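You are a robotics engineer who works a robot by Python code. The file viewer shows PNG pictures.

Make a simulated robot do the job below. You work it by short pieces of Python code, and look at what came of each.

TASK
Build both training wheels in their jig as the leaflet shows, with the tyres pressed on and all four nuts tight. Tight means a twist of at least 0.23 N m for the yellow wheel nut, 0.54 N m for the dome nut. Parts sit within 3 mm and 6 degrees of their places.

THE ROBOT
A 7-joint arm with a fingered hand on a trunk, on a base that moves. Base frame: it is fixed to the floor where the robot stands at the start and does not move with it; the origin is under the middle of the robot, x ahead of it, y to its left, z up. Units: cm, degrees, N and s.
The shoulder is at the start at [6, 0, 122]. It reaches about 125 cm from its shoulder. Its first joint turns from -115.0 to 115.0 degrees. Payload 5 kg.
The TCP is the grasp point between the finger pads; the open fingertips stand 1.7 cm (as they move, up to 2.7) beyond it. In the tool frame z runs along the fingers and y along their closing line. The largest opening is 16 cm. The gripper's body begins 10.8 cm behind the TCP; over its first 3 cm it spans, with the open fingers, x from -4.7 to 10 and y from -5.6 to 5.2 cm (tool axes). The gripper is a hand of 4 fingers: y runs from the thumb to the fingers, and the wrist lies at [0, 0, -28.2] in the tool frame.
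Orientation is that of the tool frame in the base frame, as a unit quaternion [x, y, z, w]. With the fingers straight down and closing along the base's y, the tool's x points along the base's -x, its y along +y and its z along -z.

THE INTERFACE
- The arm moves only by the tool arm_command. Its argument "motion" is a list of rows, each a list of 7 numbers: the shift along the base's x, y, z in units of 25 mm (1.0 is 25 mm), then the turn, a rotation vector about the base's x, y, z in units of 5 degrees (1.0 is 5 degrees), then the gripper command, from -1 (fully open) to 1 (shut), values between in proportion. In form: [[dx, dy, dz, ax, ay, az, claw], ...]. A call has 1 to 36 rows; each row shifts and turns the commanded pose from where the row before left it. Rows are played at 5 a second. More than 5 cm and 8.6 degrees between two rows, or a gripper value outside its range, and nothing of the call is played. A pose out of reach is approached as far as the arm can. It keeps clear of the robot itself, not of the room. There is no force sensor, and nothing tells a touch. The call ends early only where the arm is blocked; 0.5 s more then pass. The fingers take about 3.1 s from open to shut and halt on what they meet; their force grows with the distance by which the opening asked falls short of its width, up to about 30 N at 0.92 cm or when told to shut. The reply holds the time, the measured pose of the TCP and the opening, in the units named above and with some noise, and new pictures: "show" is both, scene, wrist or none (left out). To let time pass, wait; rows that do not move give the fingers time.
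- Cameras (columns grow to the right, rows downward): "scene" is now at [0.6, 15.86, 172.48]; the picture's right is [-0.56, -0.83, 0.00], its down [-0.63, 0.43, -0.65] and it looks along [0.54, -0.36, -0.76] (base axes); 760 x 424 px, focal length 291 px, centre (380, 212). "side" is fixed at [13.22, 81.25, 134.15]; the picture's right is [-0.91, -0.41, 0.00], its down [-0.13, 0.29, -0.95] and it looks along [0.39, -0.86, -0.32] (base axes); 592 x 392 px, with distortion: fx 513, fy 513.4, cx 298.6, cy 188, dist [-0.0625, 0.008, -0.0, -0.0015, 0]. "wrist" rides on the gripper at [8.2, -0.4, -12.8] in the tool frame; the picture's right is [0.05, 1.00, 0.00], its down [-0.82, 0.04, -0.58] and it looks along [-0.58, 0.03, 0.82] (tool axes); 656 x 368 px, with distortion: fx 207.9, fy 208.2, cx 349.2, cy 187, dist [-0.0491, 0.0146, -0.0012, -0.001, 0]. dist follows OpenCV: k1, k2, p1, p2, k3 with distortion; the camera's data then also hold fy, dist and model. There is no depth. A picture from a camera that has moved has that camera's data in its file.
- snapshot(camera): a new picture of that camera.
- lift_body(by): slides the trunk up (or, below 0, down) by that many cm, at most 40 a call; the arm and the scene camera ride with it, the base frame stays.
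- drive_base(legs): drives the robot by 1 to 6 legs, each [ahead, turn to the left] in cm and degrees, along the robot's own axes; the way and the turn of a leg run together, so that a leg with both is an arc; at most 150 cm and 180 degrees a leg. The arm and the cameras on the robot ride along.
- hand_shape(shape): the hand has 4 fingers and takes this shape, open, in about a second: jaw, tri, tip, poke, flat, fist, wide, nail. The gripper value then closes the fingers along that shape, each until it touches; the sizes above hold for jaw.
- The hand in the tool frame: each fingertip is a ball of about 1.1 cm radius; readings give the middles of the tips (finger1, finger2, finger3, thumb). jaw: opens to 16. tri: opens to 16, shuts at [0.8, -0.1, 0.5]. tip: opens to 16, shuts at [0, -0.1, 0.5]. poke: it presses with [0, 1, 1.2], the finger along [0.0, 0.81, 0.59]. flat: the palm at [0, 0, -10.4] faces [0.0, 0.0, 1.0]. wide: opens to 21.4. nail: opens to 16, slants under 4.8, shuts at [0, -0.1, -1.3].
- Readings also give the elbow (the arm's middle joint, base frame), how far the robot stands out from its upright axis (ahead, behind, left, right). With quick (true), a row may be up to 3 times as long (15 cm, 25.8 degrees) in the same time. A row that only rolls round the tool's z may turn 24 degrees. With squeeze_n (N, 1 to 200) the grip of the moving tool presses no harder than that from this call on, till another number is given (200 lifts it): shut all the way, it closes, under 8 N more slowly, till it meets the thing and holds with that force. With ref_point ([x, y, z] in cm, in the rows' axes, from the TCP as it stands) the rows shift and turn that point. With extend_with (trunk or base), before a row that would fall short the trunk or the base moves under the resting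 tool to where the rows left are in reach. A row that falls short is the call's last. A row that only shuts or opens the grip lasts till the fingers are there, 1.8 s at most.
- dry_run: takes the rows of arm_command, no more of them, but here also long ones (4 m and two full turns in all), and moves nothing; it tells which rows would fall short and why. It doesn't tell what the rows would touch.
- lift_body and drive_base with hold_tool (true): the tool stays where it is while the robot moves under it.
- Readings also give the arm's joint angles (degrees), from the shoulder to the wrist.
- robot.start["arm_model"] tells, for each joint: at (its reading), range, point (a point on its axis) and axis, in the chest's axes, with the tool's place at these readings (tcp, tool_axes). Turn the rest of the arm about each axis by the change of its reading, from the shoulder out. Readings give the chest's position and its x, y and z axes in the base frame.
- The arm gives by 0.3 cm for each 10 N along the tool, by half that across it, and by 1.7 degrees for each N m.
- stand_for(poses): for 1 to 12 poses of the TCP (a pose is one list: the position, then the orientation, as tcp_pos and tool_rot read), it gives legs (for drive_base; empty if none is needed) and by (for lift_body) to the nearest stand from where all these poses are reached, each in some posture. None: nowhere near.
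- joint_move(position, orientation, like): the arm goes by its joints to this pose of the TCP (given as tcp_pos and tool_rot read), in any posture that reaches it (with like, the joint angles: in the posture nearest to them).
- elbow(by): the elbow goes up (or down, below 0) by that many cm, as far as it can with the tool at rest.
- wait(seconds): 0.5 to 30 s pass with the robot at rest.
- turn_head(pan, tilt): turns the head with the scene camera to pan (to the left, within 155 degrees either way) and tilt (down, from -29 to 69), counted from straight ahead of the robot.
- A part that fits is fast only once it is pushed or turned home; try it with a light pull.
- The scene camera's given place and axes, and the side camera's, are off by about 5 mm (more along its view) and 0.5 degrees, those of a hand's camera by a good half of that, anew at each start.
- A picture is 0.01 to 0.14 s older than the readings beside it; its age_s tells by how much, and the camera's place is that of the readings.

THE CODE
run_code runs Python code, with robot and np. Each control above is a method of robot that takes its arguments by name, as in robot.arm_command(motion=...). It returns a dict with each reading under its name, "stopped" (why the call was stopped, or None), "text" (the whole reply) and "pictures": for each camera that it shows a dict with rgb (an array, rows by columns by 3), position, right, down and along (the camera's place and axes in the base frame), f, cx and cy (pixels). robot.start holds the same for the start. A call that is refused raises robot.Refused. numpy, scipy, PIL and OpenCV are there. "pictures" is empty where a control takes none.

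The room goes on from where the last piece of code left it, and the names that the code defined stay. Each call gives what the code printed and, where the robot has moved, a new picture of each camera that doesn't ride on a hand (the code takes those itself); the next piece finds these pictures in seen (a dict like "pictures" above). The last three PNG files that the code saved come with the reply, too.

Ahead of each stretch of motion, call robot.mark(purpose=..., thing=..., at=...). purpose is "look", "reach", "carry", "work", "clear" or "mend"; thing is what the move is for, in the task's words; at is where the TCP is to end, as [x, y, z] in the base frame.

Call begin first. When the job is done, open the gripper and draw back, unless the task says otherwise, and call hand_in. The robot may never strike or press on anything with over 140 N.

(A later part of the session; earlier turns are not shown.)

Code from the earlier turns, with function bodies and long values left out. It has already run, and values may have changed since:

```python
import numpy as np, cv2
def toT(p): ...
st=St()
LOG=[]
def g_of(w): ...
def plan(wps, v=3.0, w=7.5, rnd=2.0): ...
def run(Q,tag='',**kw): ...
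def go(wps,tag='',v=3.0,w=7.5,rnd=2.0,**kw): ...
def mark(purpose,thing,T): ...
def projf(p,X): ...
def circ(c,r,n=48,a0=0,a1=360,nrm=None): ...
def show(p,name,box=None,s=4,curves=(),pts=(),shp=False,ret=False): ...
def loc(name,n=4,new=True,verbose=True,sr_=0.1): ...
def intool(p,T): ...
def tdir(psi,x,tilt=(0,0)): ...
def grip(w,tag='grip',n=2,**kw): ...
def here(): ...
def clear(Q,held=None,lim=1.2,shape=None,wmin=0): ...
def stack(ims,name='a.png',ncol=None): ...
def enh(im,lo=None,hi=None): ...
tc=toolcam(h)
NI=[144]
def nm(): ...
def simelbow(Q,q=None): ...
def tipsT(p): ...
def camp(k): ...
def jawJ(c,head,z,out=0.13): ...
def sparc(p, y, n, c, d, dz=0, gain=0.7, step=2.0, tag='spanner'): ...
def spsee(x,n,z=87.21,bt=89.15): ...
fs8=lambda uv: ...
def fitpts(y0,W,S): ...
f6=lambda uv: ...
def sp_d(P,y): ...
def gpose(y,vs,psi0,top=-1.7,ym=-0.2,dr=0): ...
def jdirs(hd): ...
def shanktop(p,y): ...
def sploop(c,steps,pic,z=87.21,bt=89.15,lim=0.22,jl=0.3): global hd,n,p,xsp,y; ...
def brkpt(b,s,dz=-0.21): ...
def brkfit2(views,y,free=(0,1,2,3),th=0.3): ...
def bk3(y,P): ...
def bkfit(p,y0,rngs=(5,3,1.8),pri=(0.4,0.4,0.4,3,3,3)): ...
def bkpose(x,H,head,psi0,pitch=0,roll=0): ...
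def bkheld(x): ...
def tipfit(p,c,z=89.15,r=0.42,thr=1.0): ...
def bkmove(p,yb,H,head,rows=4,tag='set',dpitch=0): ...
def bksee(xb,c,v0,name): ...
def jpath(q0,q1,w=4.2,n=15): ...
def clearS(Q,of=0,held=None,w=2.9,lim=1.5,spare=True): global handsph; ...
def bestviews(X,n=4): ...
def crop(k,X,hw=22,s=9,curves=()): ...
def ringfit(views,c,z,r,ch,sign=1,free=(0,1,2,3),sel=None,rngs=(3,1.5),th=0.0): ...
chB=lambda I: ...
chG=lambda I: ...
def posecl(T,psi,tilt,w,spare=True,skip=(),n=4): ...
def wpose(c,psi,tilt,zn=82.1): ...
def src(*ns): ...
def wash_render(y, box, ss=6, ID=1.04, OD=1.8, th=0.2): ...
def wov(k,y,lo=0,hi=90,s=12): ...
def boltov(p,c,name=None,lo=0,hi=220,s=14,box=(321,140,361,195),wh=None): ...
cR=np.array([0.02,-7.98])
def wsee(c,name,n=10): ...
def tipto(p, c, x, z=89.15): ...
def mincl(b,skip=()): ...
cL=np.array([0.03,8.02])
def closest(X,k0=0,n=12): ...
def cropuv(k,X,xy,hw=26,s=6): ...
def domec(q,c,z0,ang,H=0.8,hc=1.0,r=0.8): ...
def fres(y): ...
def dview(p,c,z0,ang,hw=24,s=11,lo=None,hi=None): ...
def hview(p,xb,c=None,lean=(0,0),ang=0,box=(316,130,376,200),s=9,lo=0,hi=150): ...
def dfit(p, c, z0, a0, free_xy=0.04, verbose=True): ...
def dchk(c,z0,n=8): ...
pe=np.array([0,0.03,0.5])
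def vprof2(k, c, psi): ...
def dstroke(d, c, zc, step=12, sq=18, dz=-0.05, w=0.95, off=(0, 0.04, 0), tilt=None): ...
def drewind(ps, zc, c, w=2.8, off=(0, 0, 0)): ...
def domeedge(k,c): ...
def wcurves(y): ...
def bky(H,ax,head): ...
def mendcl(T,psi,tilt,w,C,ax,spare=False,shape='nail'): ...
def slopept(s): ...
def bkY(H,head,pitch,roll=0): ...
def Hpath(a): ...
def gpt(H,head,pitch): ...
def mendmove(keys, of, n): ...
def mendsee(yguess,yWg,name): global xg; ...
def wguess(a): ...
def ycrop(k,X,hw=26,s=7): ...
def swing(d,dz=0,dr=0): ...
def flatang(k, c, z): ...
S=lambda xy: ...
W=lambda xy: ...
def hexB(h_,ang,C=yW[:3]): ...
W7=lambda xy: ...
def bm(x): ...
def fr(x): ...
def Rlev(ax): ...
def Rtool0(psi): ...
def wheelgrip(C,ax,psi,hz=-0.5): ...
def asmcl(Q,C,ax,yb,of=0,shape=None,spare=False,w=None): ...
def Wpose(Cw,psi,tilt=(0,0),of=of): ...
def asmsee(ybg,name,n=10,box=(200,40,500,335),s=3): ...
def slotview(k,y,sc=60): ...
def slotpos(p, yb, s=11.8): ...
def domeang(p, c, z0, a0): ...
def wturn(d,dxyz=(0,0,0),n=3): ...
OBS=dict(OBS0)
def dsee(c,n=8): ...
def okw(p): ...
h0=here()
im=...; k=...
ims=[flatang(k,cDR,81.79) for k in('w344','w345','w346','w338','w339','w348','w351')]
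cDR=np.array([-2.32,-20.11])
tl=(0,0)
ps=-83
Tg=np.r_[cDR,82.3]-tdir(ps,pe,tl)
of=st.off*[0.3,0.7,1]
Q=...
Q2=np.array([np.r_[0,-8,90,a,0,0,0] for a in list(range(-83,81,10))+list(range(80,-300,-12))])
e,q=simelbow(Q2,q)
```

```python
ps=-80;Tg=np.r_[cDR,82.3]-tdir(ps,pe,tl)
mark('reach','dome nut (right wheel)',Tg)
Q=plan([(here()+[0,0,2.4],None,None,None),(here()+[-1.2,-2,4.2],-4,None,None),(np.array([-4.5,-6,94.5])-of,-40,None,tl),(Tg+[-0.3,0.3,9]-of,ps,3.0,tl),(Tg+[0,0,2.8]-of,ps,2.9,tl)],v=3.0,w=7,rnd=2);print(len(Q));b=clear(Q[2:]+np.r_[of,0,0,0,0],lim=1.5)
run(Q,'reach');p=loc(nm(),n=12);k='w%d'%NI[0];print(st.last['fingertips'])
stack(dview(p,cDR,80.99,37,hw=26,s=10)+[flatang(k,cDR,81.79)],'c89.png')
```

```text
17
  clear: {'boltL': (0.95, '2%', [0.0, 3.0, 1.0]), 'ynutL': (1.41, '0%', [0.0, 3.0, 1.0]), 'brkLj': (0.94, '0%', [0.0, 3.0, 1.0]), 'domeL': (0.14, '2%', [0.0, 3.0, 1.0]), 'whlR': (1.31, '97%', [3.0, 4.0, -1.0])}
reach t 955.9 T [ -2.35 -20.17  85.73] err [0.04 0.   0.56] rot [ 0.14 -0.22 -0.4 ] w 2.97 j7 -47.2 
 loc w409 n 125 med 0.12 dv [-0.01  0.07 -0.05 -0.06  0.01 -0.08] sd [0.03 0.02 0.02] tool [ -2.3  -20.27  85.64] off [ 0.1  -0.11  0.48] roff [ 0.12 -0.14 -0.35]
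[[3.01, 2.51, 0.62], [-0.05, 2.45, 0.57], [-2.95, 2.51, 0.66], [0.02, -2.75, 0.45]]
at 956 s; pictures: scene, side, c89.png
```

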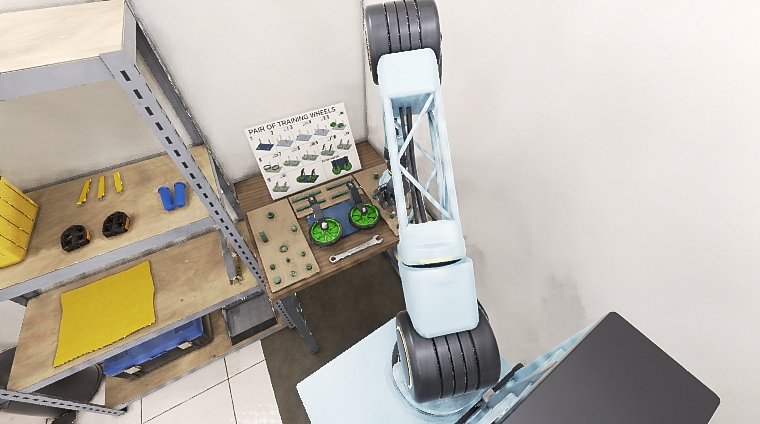

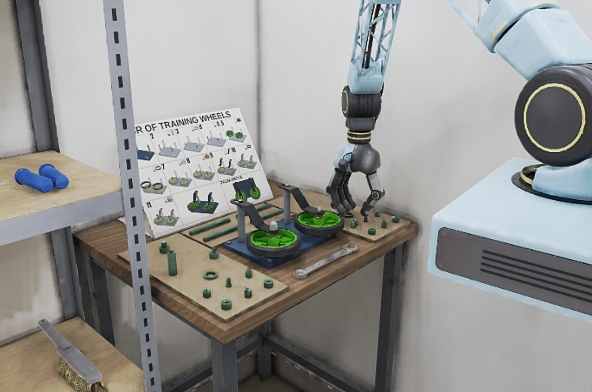

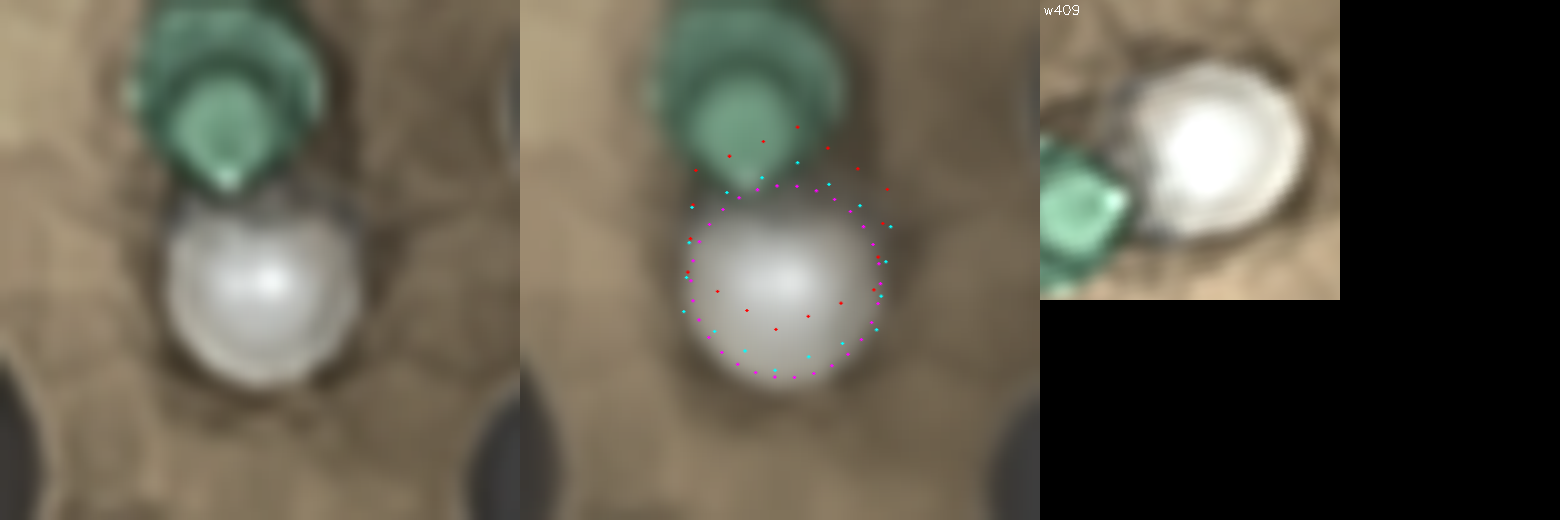

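```python
of=st.off*[0.7,0.7,1];Tg=np.r_[cDR,82.33]-tdir(ps,(0,0.0,0.5),tl)
go([(Tg+[0,0,0.7]-of,ps,2.6,tl),(Tg-of,ps,2.6,tl)],'down',v=0.8,rnd=0.3)
p=loc(nm(),n=10);print('dome centre in tool',intool(p,[*cDR,82.15]),tipsT(p)[:,2],st.last['fingertips'])
stack(dview(p,cDR,80.99,37,hw=30,s=9),'c90.png')
```

```text
down t 957.5 T [ -2.26 -19.85  82.81] err [0.13 0.18 0.46] rot [ 0.14 -0.22 -0.4 ] w 2.71 j7 -47.2 
 loc w410 n 110 med 0.11 dv [-0.05  0.02 -0.05 -0.04  0.02 -0.03] sd [0.02 0.02 0.01] tool [ -2.21 -19.94  82.74] off [0.18 0.1  0.39] roff [ 0.1  -0.17 -0.35]
dome centre in tool [-0.15 -0.14  0.59] [82.18 82.06 82.1  82.35] [[3.02, 2.38, 0.57], [0.01, 2.3, 0.69], [-3.02, 2.36, 0.64], [-0.04, -2.45, 0.38]]
at 958 s; pictures: scene, side, c90.png
```

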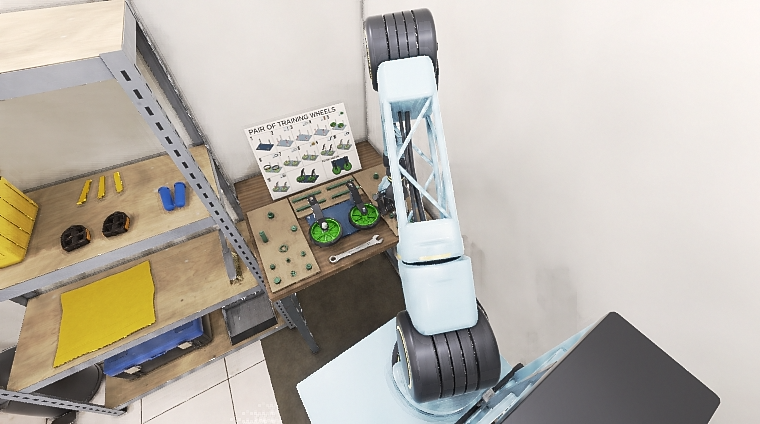

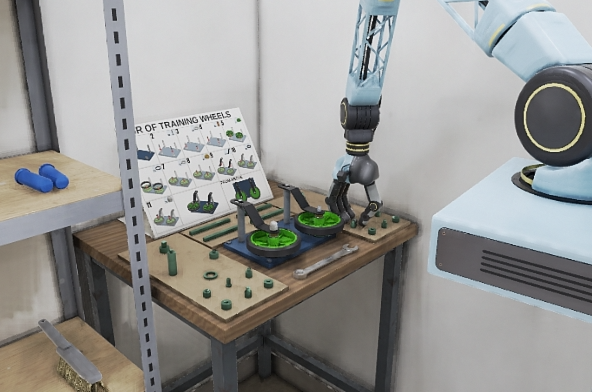

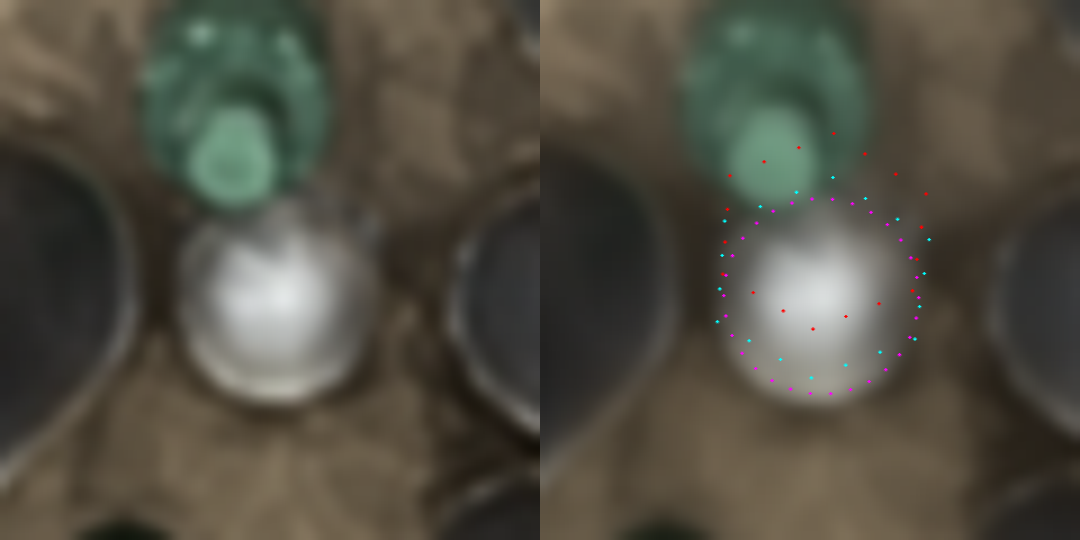

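```python
T1=here()+tdir(ps,(-0.13,-0.14,0.05),tl)
run(np.array([np.r_[T1,ps,tl,g_of(2.25)]]),'centre')
p=loc(nm(),n=6);x=intool(p,[*cDR,82.15]);print('dome centre in tool',x)
if abs(x[0])>0.12: run(np.array([np.r_[here()+tdir(ps,(x[0]*0.8,0,0),tl),ps,tl,st.g]]),'centre')
grip(0.9,n=3,squeeze_n=7)
p=loc(nm(),n=6);xb=intool(p,[*cDR,80.99]);print('base in tool',xb);ims=hview(p,xb,ang=-3,hi=120)
mark('carry','dome nut (right wheel)',[0,-8,90.3])
go([(here()+[0,-0.05,0.7],None,None,None),(here()+[0,-0.1,3.0],None,None,None)],'lift',v=0.9,rnd=0.3)
p=loc(nm(),n=10);print(st.last['fingertips']);stack(ims+hview(p,xb,ang=-3,hi=130),'c91.png',2)
```

```text
centre t 958.2 T [ -2.35 -19.92  82.66] err [0.16 0.26 0.36] rot [ 0.14 -0.22 -0.4 ] w 2.33 j7 -47.4 
 loc w411 n 103 med 0.13 dv [-0.03 -0.06 -0.14 -0.    0.03 -0.06] sd [0.02 0.02 0.01] tool [ -2.3  -20.1   82.74] off [0.2  0.09 0.44] roff [ 0.07 -0.23 -0.33]
dome centre in tool [-0.   -0.02  0.59]
grip t 959.8 T [ -2.35 -19.92  82.7 ] err [0.16 0.26 0.4 ] rot [ 0.14 -0.22 -0.4 ] w 1.22 j7 -47.4 
  tips [0.05, 1.79, 0.72] [0.04, -1.69, 0.29]
 loc w412 n 106 med 0.14 dv [-0.04 -0.08 -0.14  0.01  0.02 -0.06] sd [0.02 0.02 0.01] tool [ -2.31 -20.11  82.76] off [0.19 0.08 0.45] roff [ 0.08 -0.24 -0.33]
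base in tool [-0.   -0.01  1.77]
lift t 961.5 T [ -2.53 -20.26  85.77] err [-0.03  0.03  0.47] rot [ 0.14 -0.22 -0.4 ] w 1.17 j7 -47.1 
 loc w413 n 125 med 0.11 dv [-0.   -0.07 -0.09 -0.06 -0.02  0.02] sd [0.02 0.02 0.02] tool [ -2.53 -20.4   85.8 ] off [-0.02 -0.11  0.49] roff [ 0.08 -0.21 -0.33]
[[2.96, 1.29, 0.5], [0.05, 1.79, 0.72], [-2.98, 1.35, 0.47], [0.04, -1.58, 0.22]]
at 961 s; pictures: scene, side, c91.png
```

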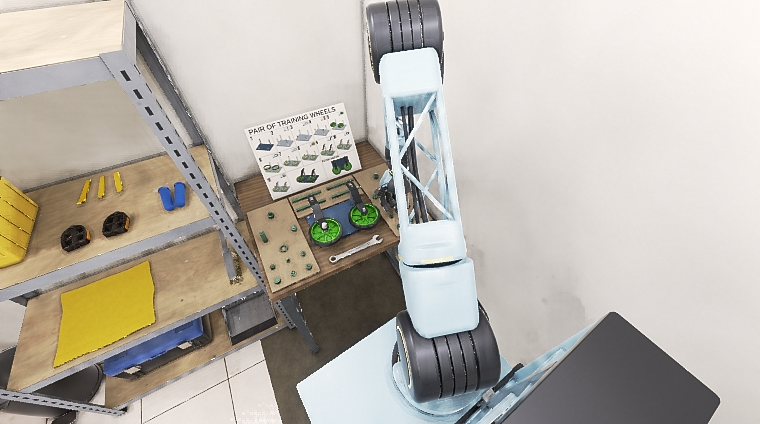

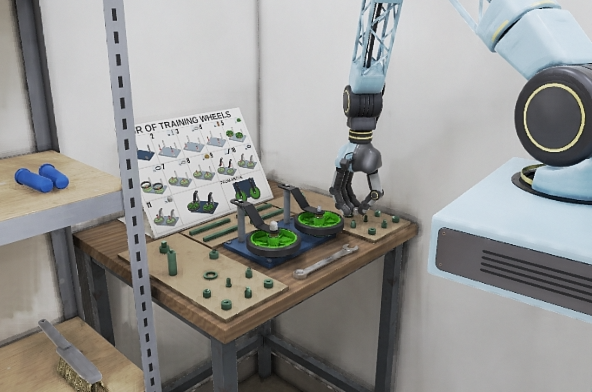

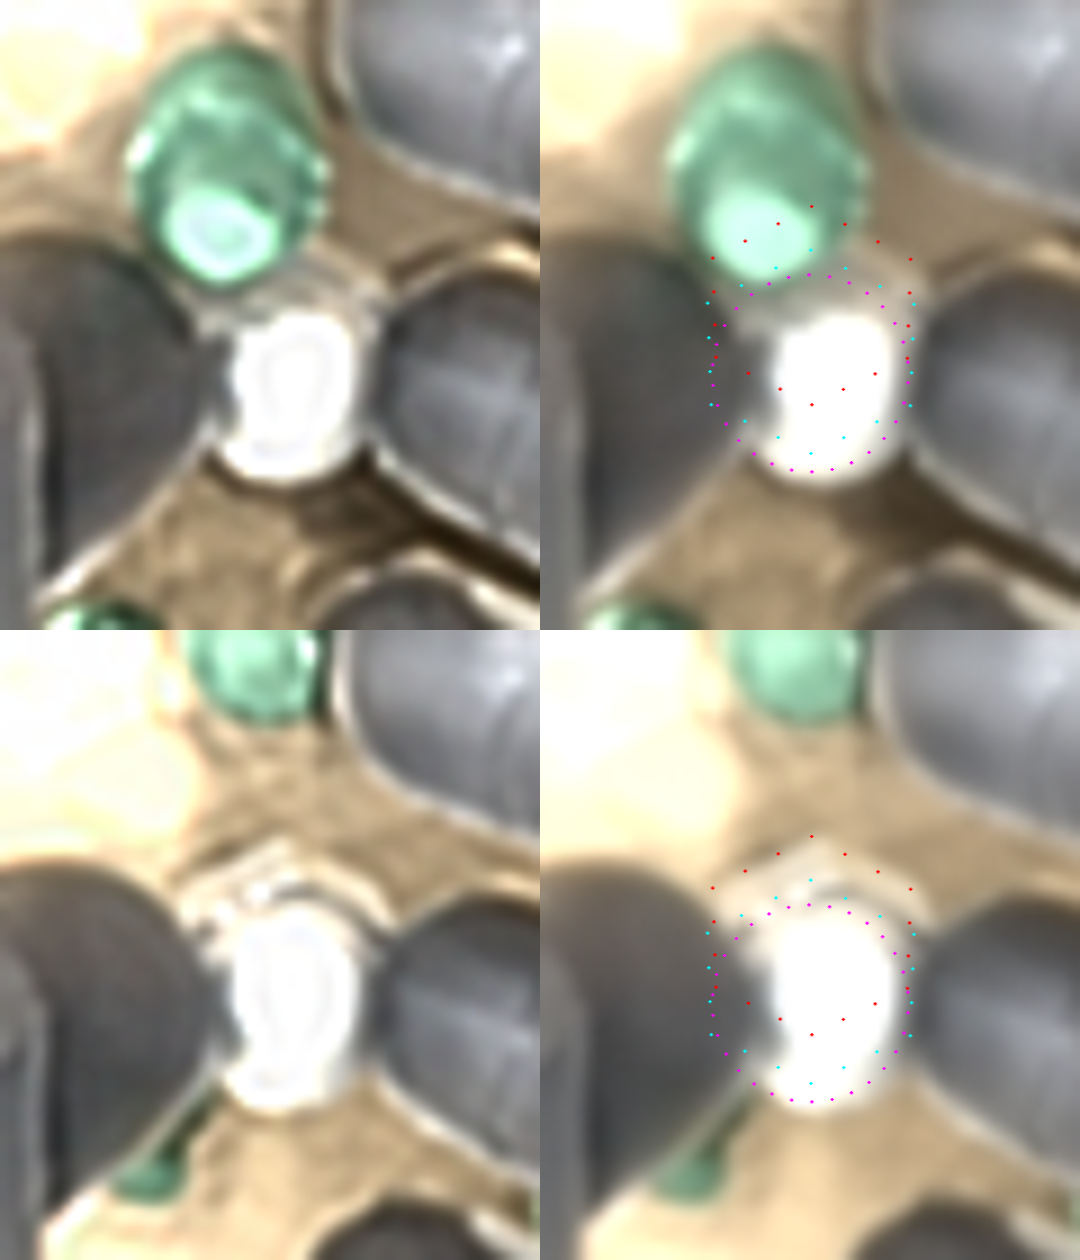

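```python
xb=np.array([-0.02,0.11,1.77]);ps,tl=-5,(2,0);of=st.off*[0.5,0.5,1]
Th=np.r_[cR,89.15+0.8]-tdir(ps,xb,tl)
Q=plan([(here()+[0,0.3,6.2],-62,None,None),(Th+[-0.8,-2.5,1.5]-of,-12,None,tl),(Th-of,ps,None,tl)],v=2.4,w=7.5,rnd=2.5)
print(len(Q));b=clearS(Q,of=of,held=np.array([[0,0,1.0,0.95]]),w=1.6,lim=1.5,spare=False)
if mincl(b,('boltR','domeR','pegDRp'))>0.6:
    run(Q,'carry');p=loc(nm(),n=14);print(st.last['fingertips'],'tip in tool',intool(p,[*cR,89.15]))
    stack(hview(p,xb,cR,lean=(-3,0),box=(316,125,376,195)),'c92.png',2)
```

```text
13
  clear: {'pegDR': (1.32, '0%', 'held'), 'domeR': (0.4, '0%', 'held'), 'whlR': (1.35, '0%', [3.0, 4.0, -1.0]), 'pegDRp': (0.96, '0%', 'held'), 'boltR': (0.67, '97%', 'held')}
carry t 964.5 T [-0.04 -7.71 91.67] err [-0.05  0.26  0.44] rot [-0.22  0.02 -0.38] w 1.14 j7 -87.0 
 loc w414 n 154 med 0.10 dv [ 0.1  -0.   -0.1  -0.05  0.01 -0.  ] sd [0.02 0.02 0.01] tool [ 0.12 -7.81 91.68] off [0.11 0.16 0.45] roff [-0.17 -0.11 -0.29]
[[2.96, 1.29, 0.5], [0.02, 1.84, 0.58], [-2.98, 1.35, 0.47], [-0.01, -1.64, 0.37]] tip in tool [ 0.09 -0.09  2.54]
at 964 s; pictures: scene, side, c92.png
```

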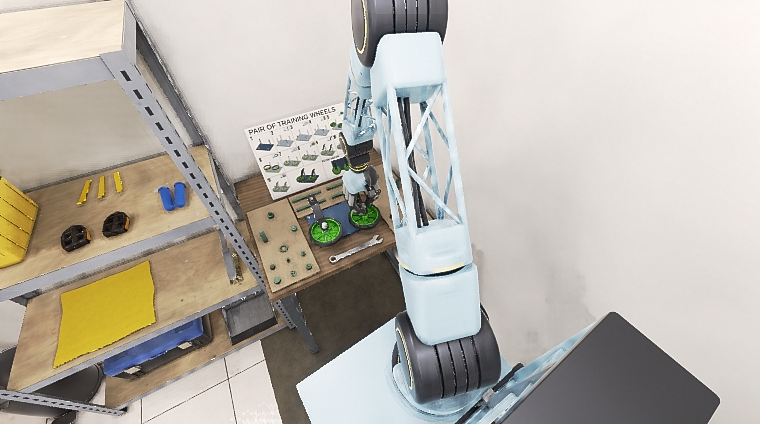

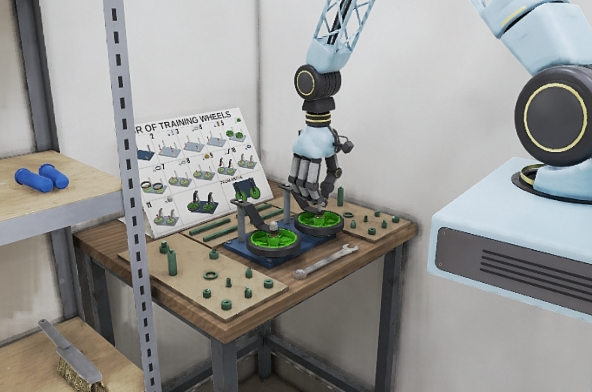

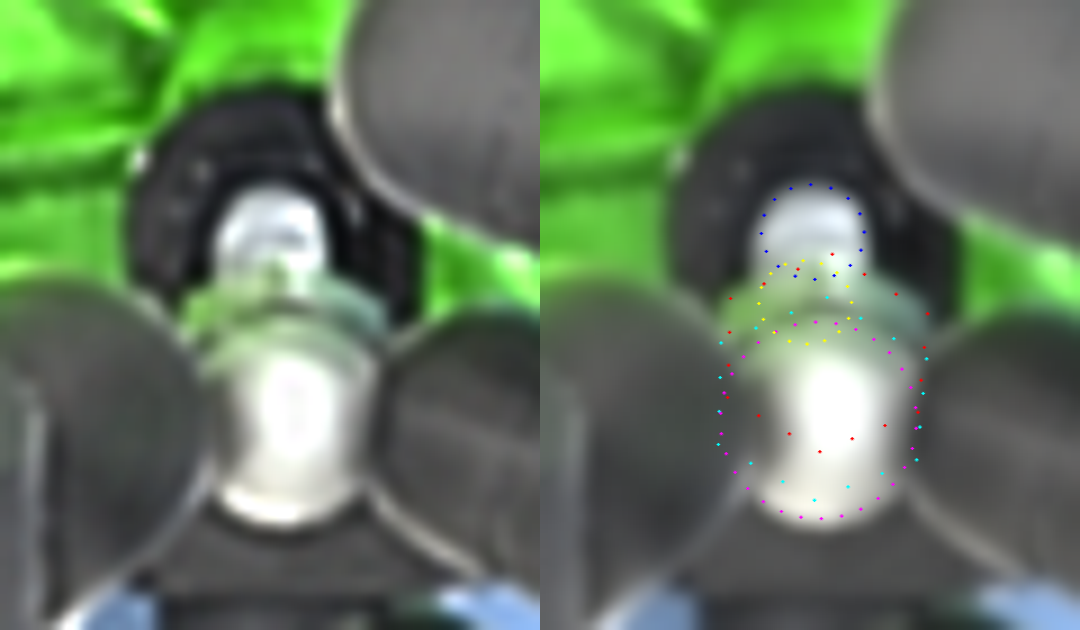

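```python
xb=np.array([-0.04,0.09,1.75])
A=tipto(p,cR,xb+[0,0,0.2])
run(np.array([np.r_[t,ps,tl,st.g] for t in (A+[0,0,0.3],A+[0,0,0.05],A)]),'down')
p=loc(nm(),n=10);x=intool(p,[*cR,89.15]);print('tip in tool',x);ims=hview(p,xb,cR,lean=(-3,0),box=(316,125,376,195))
if np.hypot(*(x-xb)[:2])<0.2:
    e=(x-xb)*[0.75,0.75,0];A=here()+tdir(ps,e,tl);B=A-[0,0,x[2]-xb[2]+0.5]
    run(np.array([np.r_[t,ps,tl,st.g] for t in (A,A+(B-A)*0.1,A+(B-A)*0.35,A+(B-A)*0.7,B)]),'on')
    p=loc(nm(),n=10);print('tip in tool',intool(p,[*cR,89.15]),st.last['fingertips']);ims+=hview(p,xb,cR,lean=(-3,0),box=(316,125,376,195))
stack(ims,'c93.png',2)
```

```text
down t 965.2 T [-0.25 -8.03 91.15] err [-0.11  0.12  0.5 ] rot [-0.1  -0.08 -0.49] w 1.14 j7 -87.1 
 loc w415 n 154 med 0.11 dv [ 0.04  0.07 -0.05 -0.05 -0.    0.02] sd [0.02 0.02 0.01] tool [-0.16 -8.09 91.07] off [-0.02  0.06  0.42] roff [-0.12 -0.09 -0.44]
tip in tool [-0.16  0.2   1.91]
on t 966.7 T [-0.05 -7.95 90.3 ] err [-0.01  0.14  0.32] rot [-0.1  -0.08 -0.49] w 1.09 j7 -86.9 
 loc w416 n 150 med 0.11 dv [-0.05  0.03 -0.08 -0.07  0.05 -0.02] sd [0.03 0.02 0.01] tool [ 0.05 -8.03 90.35] off [0.09 0.06 0.37] roff [-0.12 -0.09 -0.4 ]
tip in tool [0.03 0.09 1.2 ] [[2.96, 1.29, 0.5], [-0.01, 1.63, 0.56], [-2.98, 1.35, 0.47], [0.05, -1.58, 0.38]]
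at 967 s; pictures: scene, side, c93.png
```

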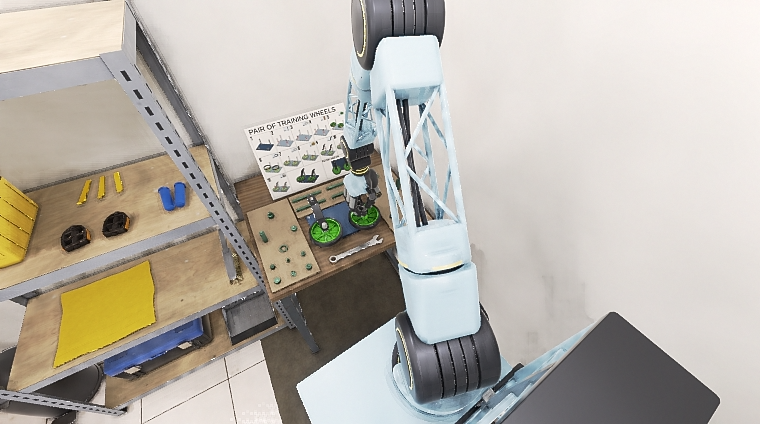

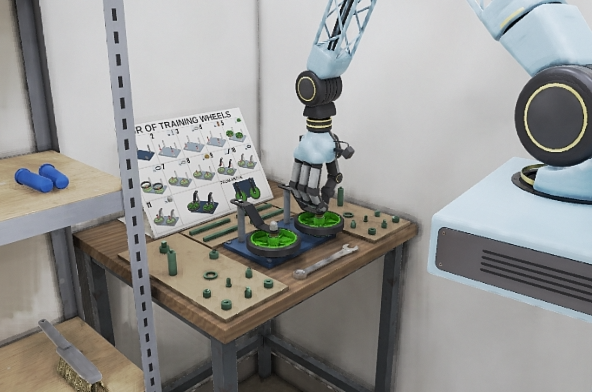

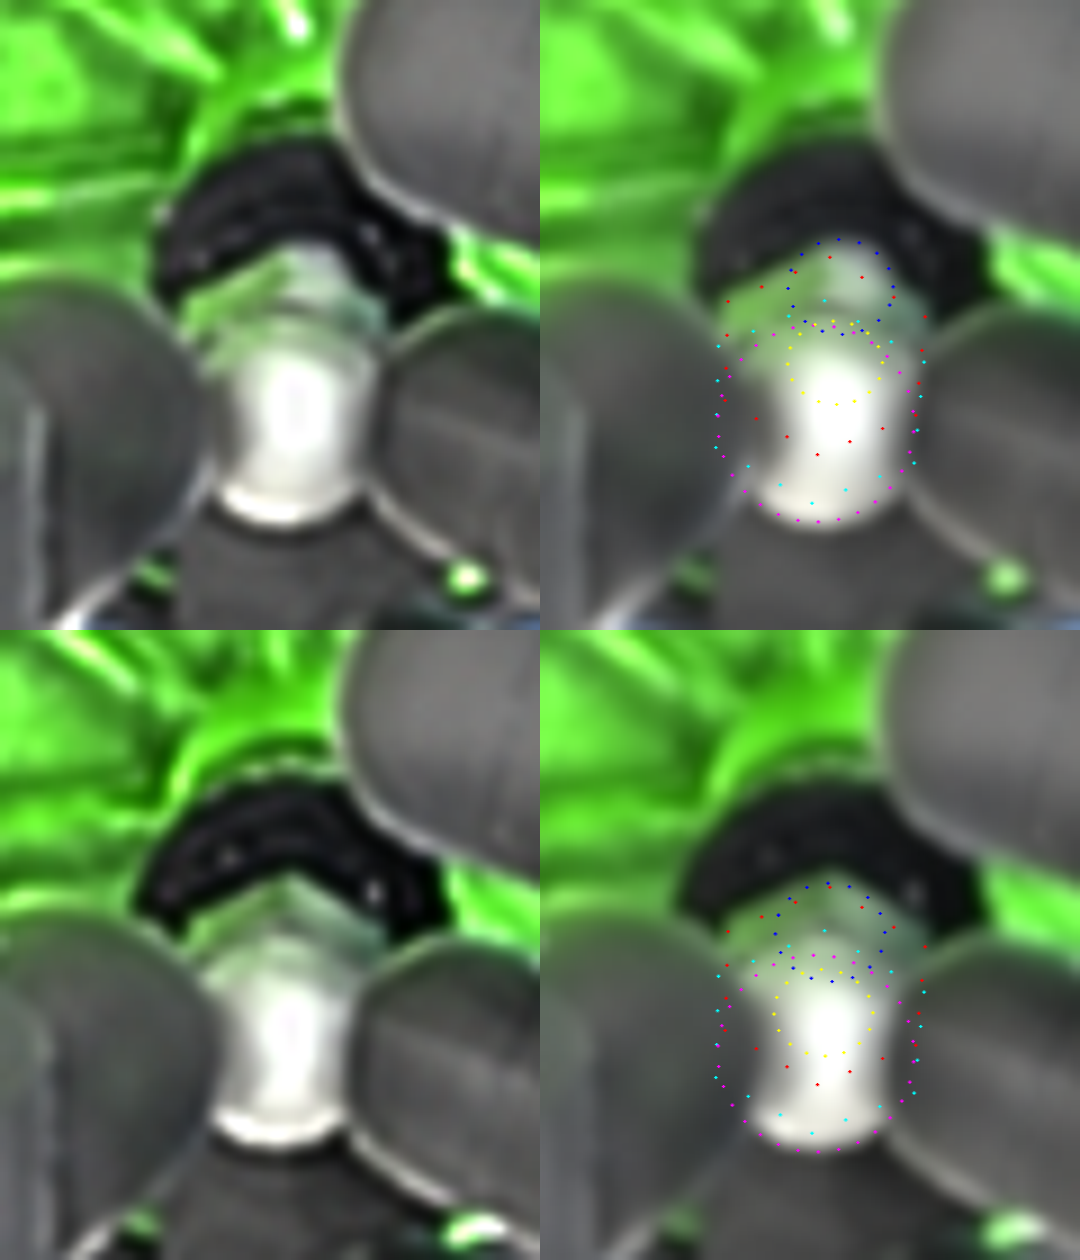

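```python
of=st.off*[0.6,0.6,1];h0=here();ps,tl=55,(-1,0)
Tg=np.r_[cR,89.17]-tdir(ps,pe,tl)
mark('work','dome nut (right wheel)',Tg)
Q=np.vstack([np.r_[h0,st.psi,st.tilt,g_of(3.1)]]*1);run(Q,'open')
Q=plan([(np.r_[cR,89.75]-tdir(25,pe,tl)-of,25,3.1,tl),(Tg-of,ps,3.0,tl)],v=1,w=8,rnd=0.1);run(Q,'regrip')
p,im=dsee(cR,n=12);y=dfit(p,cR,88.45,55);k='w%d'%NI[0]
stack([im,flatang(k,cR,89.35),vprof2(k,cR,0)],'c94.png')
```

```text
open t 968.1 T [-0.06 -7.94 90.29] err [-0.02  0.15  0.31] rot [-0.1  -0.08 -0.49] w 3.16 j7 -86.9 
regrip t 970.5 T [-0.13 -7.83 89.67] err [-0.13  0.21  0.37] rot [-0.02  0.17 -0.23] w 3.03 j7 -134.1 
w417 psi 55 z 89.73 off [-0.13  0.13  0.43] roll -0.07 -0.23 f2 [0.06, 2.45, 0.67] th [0.03, -2.76, 0.43] | wheel lean 1.2 off 0.08 dome edge 91.10 axis in tool [-0.02 -0.18]
   nut base 88.42 ang 55.3 (hand +0.3) axis [-0.02 -7.99] hc 1.37 in tool [ 0.01 -0.15  0.6 ] n 18 14
at 970 s; pictures: scene, side, c94.png
```

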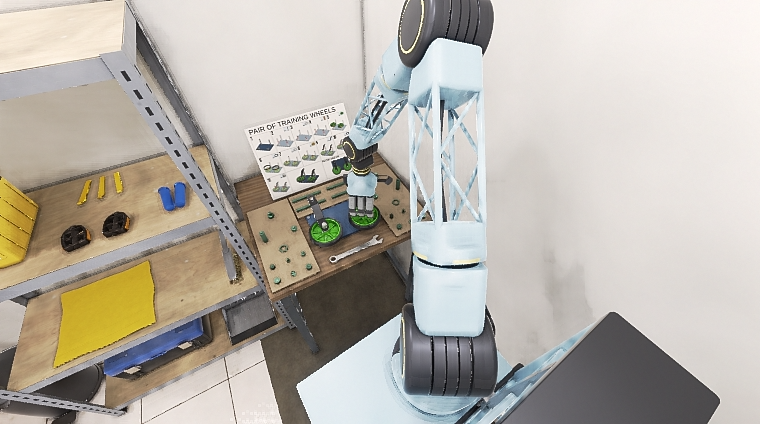

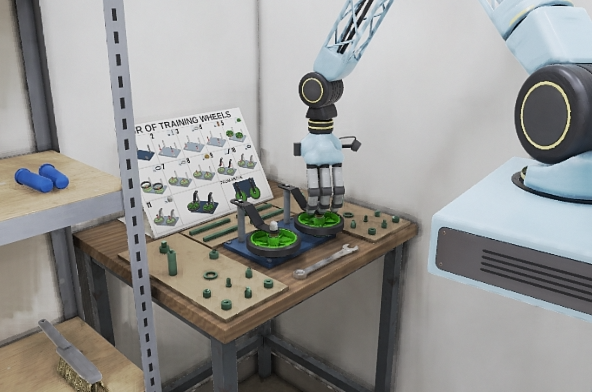

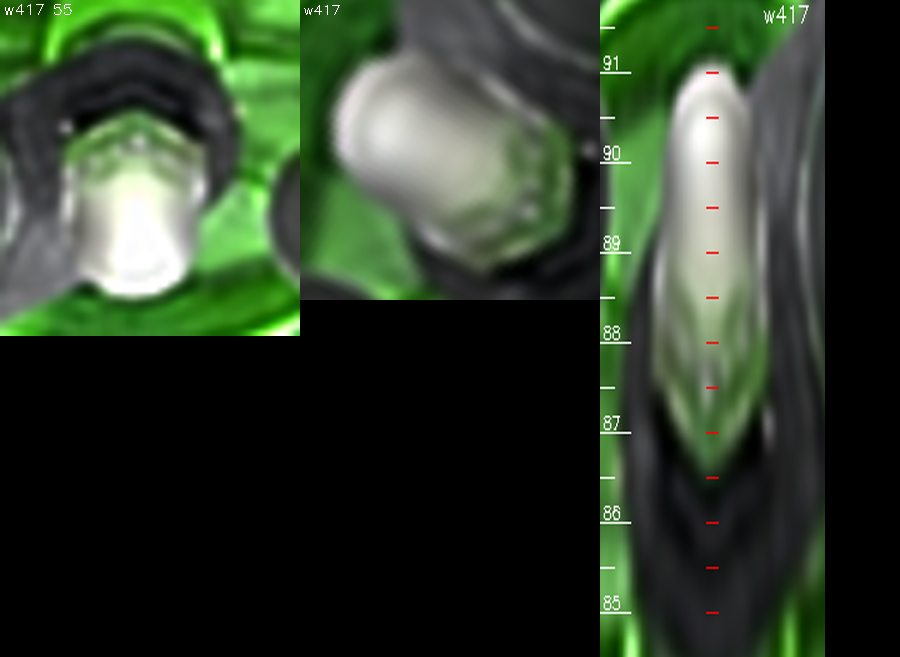

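```python
def drewind(ps,zc,c,w=3.3,off=(0,0,0),step=19):
    # open, rise well clear of the bracket, then wind back by pure roll
    g=g_of(w);tt=st.tilt;n=int(np.ceil(abs(ps-st.psi)/step))+1;sp=np.ones(n);sp[0]=sp[-1]=0.5;t=np.cumsum(sp)/sp.sum();c0=np.r_[c[:2],zc]-off
    Q=[np.r_[here(),st.psi,tt,g],np.r_[c0-tdir(st.psi,pe,tt),st.psi,tt,g],np.r_[c0-tdir(st.psi,pe,tt),st.psi,tt,g]]
    for a in t:
        s=st.psi+(ps-st.psi)*a;Q.append(np.r_[c0-tdir(s,pe,tt),s,tt,g])
    return np.array(Q)
of=st.off*[0.7,0.7,1]
dstroke(-350,cR,89.12,off=of,dz=-0.1,step=13,sq=18)
p,im=dsee(cR,n=8);y=dfit(p,cR,88.3,st.psi);stack([im,flatang('w%d'%NI[0],cR,89.2)],'c95.png')
```

```text
screw t 977.6 T [ 0.03 -7.73 89.75] err [-0.11  0.36  0.66] rot [-0.13 -0.03 -0.17] w 1.01 j7 140.8 
  ELBOW [-18.72  23.55 145.86]
w418 psi -295 z 89.65 off [-0.13  0.18  0.56] roll -0.24 -0.17 f2 [0.02, 1.8, 0.66] th [0.02, -1.9, 0.42] | wheel lean 1.2 off 0.09 dome edge 90.99 axis in tool [ 0.06 -0.04]
   nut base 88.32 ang 11.0 (hand +6.0) axis [-0.05 -7.98] hc 1.38 in tool [0.09 0.02 0.63] n 18 15
at 978 s; pictures: scene, side, c95.png
```

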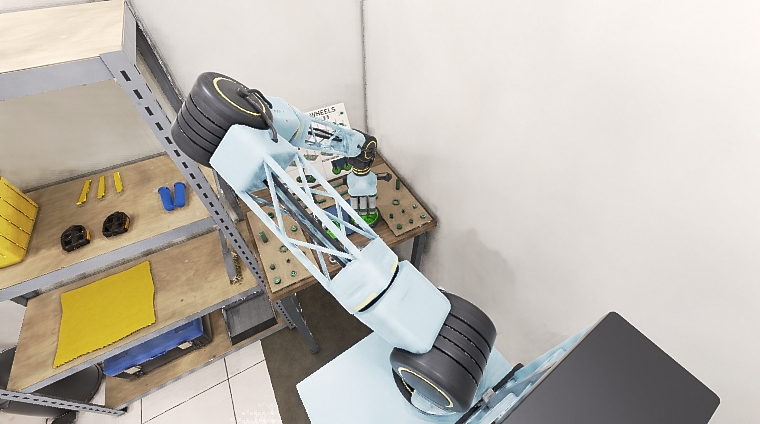

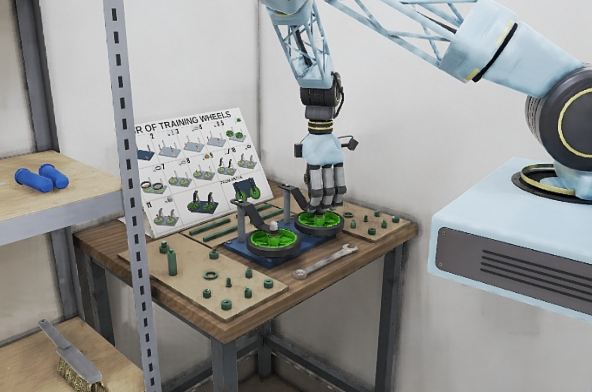

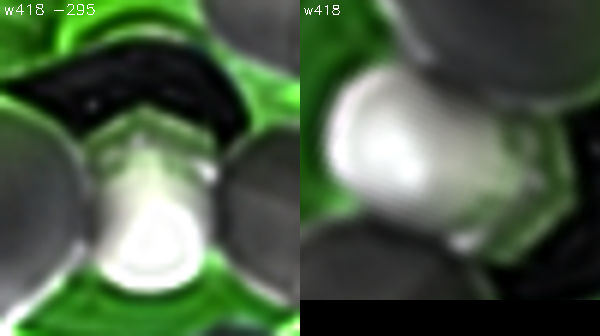

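```python
def cycle(ps,d,c,zc,z0,sq=18,step=13,dz=-0.03):
    run(drewind(ps,zc+0.7,c,off=st.off*[0.6,0.6,1]),'rewind')
    p,im=dsee(c,n=8);y=dfit(p,c,z0,ps);ims=[im]
    if not okw(p): return p,y,ims
    for dd in np.atleast_1d(d):
        dstroke(dd,c,zc,off=st.off*[0.7,0.7,1],dz=dz*abs(dd)/360,step=step,sq=sq)
        p,im=dsee(c,n=8);y=dfit(p,c,z0-0.1,st.psi);ims.append(im)
        if not okw(p) or abs(intool(p,[*c,89])[0])>0.3: break
    return p,y,ims
p,y,ims=cycle(70,-365,cR,89.08,88.3);stack(ims,'c96.png')
```

```text
rewind t 983.9 T [ 0.1  -7.99 90.36] err [-0.04  0.11  0.64] rot [-0.33  0.03  0.22] w 3.27 j7 -146.3 
w419 psi 70 z 90.38 off [-0.06  0.12  0.65] roll 0.32 0.22 f2 [-0.02, 2.73, 0.56] th [0.0, -2.92, 0.41] | wheel lean 0.8 off 0.08 dome edge 91.06 axis in tool [0.01 0.02]
   nut base 88.26 ang 15.4 (hand +5.4) axis [-0.02 -7.99] hc 1.40 in tool [0.04 0.06 1.42] n 18 15
screw t 991.6 T [ 0.01 -7.87 89.54] err [-0.09  0.21  0.65] rot [-0.14 -0.19 -0.22] w 1.0 j7 140.6 
  ELBOW [-18.55  23.4  145.67]
w420 psi -295 z 89.47 off [-0.14  0.19  0.57] roll -0.27 -0.22 f2 [0.04, 1.85, 0.7] th [0.05, -1.72, 0.36] | wheel lean 2.1 off 0.16 dome edge 90.78 axis in tool [ 0.06 -0.1 ]
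   nut base 88.09 ang 19.1 (hand +14.1) axis [-0.15 -7.95] hc 1.42 in tool [0.1  0.07 0.68] n 17 14
at 992 s; pictures: scene, side, c96.png
```

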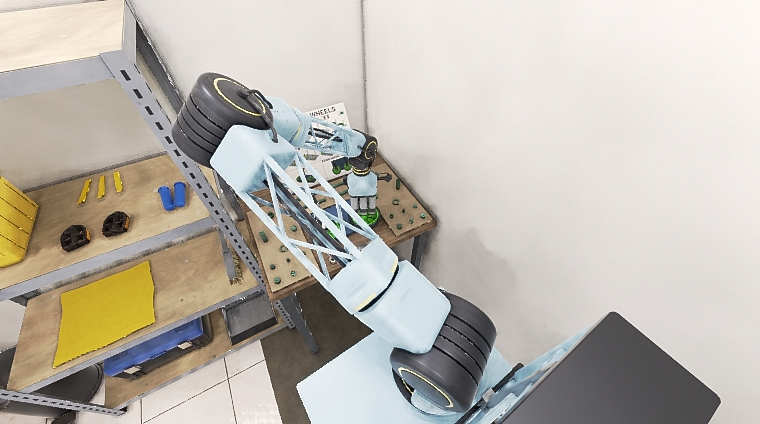

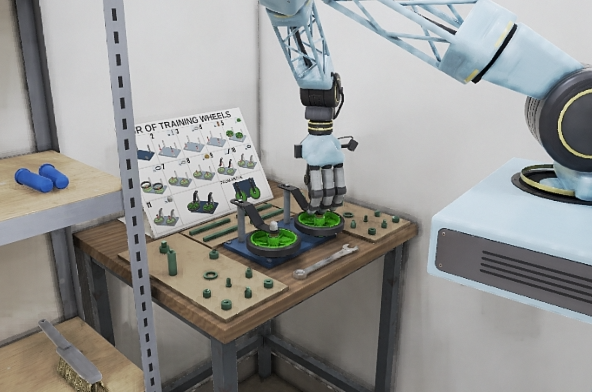

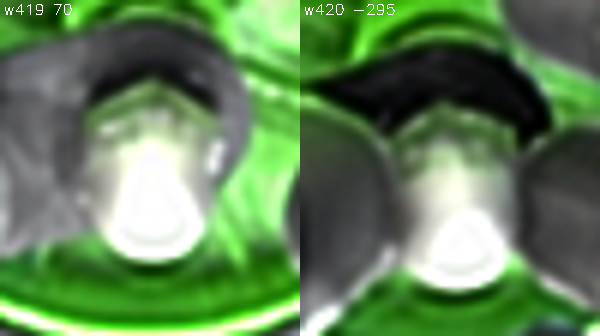

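```python
p,y,ims=cycle(76,(-210,-155),cR,89.08,88.15,dz=0);stack(ims,'c97.png')
```

```text
rewind t 997.9 T [ 0.1  -8.07 90.34] err [-0.04  0.03  0.63] rot [ 0.05 -0.15  0.  ] w 3.39 j7 -152.5 
w421 psi 76 z 90.43 off [-0.01  0.1   0.73] roll 0.10 0.00 f2 [-0.04, 2.71, 0.54] th [-0.02, -2.96, 0.51] | wheel lean 1.3 off 0.11 dome edge 90.88 axis in tool [0.01 0.09]
   nut base 88.13 ang 12.9 (hand -3.1) axis [-0.01 -8.  ] hc 1.36 in tool [0.03 0.11 1.61] n 18 15
screw t 1003.1 T [-0.17 -7.81 89.44] err [-0.17  0.22  0.59] rot [-0.11  0.07 -0.3 ] w 1.08 j7 1.6 
w422 psi -134 z 89.50 off [-0.15  0.13  0.65] roll -0.22 -0.30 f2 [-0.03, 1.75, 0.7] th [-0.04, -1.76, 0.39] | wheel lean 1.7 off 0.15 dome edge 90.82 axis in tool [0.06 0.18]
   nut base 88.12 ang 49.8 (hand +3.8) axis [-0.03 -7.89] hc 1.42 in tool [0.09 0.08 0.68] n 15 15
screw t 1006.2 T [ 0.16 -7.81 89.48] err [0.09 0.25 0.63] rot [ 0.08 -0.22 -0.43] w 1.03 j7 134.6 
  ELBOW [-18.59  23.41 145.58]
w423 psi -289 z 89.49 off [-0.12  0.21  0.64] roll -0.46 -0.43 f2 [-0.03, 1.75, 0.7] th [0.02, -1.98, 0.41] | wheel lean 1.6 off 0.13 dome edge 90.76 axis in tool [ 0.09 -0.12]
   nut base 88.04 ang 21.9 (hand +10.9) axis [-0.06 -7.98] hc 1.40 in tool [ 0.12 -0.05  0.74] n 18 13
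at 1006 s; pictures: scene, side, c97.png
```

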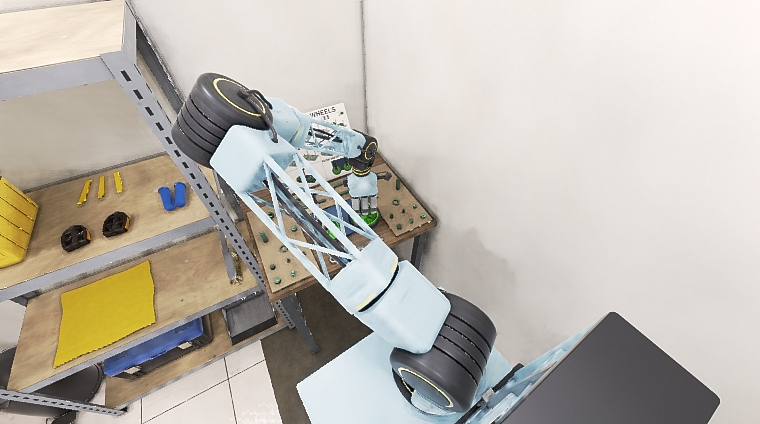

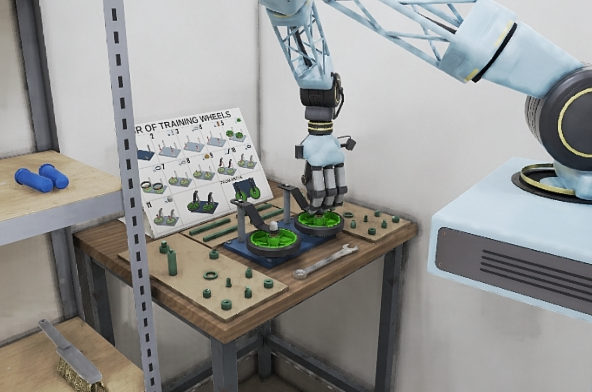

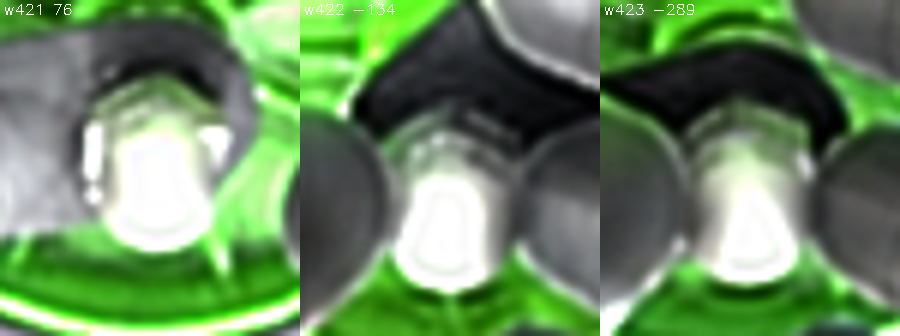

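```python
run(drewind(80,89.78,cR,off=st.off*[0.6,0.6,1]),'rewind')
p,im=dsee(cR,n=8);y=dfit(p,cR,88.0,80);ims=[im]
if okw(p):
    of=st.off*[0.7,0.7,1]
    for dd in(-95,-90,-90,-90):
        dstroke(dd,cR,89.08,off=of,dz=0,step=12,sq=18)
        p,im=dsee(cR,n=8);y=dfit(p,cR,87.95,st.psi+8);ims.append(im);rel=(y[1]-st.psi+30)%60-30
        if not okw(p) or abs(intool(p,[*cR,89])[0])>0.3 or not(-4<rel<21) or p['roll']>0.1: break
stack(ims,'c98.png')
```

```text
rewind t 1012.4 T [-0.02 -7.62 90.35] err [-0.16  0.49  0.71] rot [-0.49  0.05  0.02] w 3.44 j7 -155.6 
w424 psi 80 z 90.29 off [-0.16  0.26  0.65] roll 0.01 0.02 f2 [-0.06, 2.69, 0.68] th [0.02, -2.85, 0.47] | wheel lean 1.1 off 0.10 dome edge 90.79 axis in tool [ 0.11 -0.1 ]
   nut base 88.06 ang 19.4 (hand -0.6) axis [-0.04 -8.  ] hc 1.32 in tool [ 0.14 -0.05  1.54] n 15 15
screw t 1016.1 T [ 0.07 -7.86 89.6 ] err [-0.06  0.34  0.67] rot [-0.04 -0.06  0.05] w 1.03 j7 -87.1 
w425 psi -15 z 89.59 off [-0.01  0.13  0.66] roll -0.08 0.05 f2 [0.02, 1.75, 0.68] th [-0.09, -1.73, 0.41] | wheel lean 1.1 off 0.11 dome edge 90.75 axis in tool [0.12 0.05]
   nut base 88.07 ang 54.3 (hand +9.3) axis [ 0.01 -7.94] hc 1.37 in tool [0.14 0.08 0.82] n 18 14
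screw t 1018.4 T [-0.01 -7.9  89.62] err [-0.1   0.26  0.69] rot [ 0.21 -0.09 -0.27] w 1.12 j7 -21.7 
w426 psi -105 z 89.60 off [-0.08 -0.01  0.67] roll -0.18 -0.27 f2 [-0.01, 1.73, 0.73] th [0.02, -1.78, 0.36] | wheel lean 0.2 off 0.04 dome edge 90.84 axis in tool [ 0.18 -0.06]
   nut base 88.18 ang 25.9 (hand +10.9) axis [ 0.05 -7.97] hc 1.33 in tool [ 0.2  -0.04  0.72] n 18 12
screw t 1020.6 T [ 0.03 -7.84 89.51] err [-0.11  0.28  0.58] rot [ 0.27 -0.06 -0.56] w 1.07 j7 50.7 
w427 psi -195 z 89.55 off [-0.11  0.11  0.62] roll -0.47 -0.56 f2 [0.0, 1.71, 0.63] th [0.02, -1.78, 0.36] | wheel lean 0.3 off 0.08 dome edge 90.54 axis in tool [-0.02 -0.04]
   nut base 87.82 ang 57.5 (hand +12.5) axis [ 0.03 -8.05] hc 1.38 in tool [0.01 0.01 1.03] n 17 13
screw t 1022.7 T [ 0.08 -7.86 89.51] err [-0.09  0.31  0.58] rot [-0.13  0.01 -0.43] w 1.08 j7 131.2 
  ELBOW [-18.66  23.5  145.7 ]
w428 psi -285 z 89.55 off [-0.08  0.23  0.62] roll -0.46 -0.43 f2 [0.0, 1.77, 0.58] th [0.02, -1.78, 0.36] | wheel lean 1.0 off 0.10 dome edge 90.57 axis in tool [0.05 0.05]
   nut base 87.87 ang 29.3 (hand +14.3) axis [ 0.02 -8.01] hc 1.38 in tool [0.08 0.04 0.98] n 18 12
at 1023 s; pictures: scene, side, c98.png
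```

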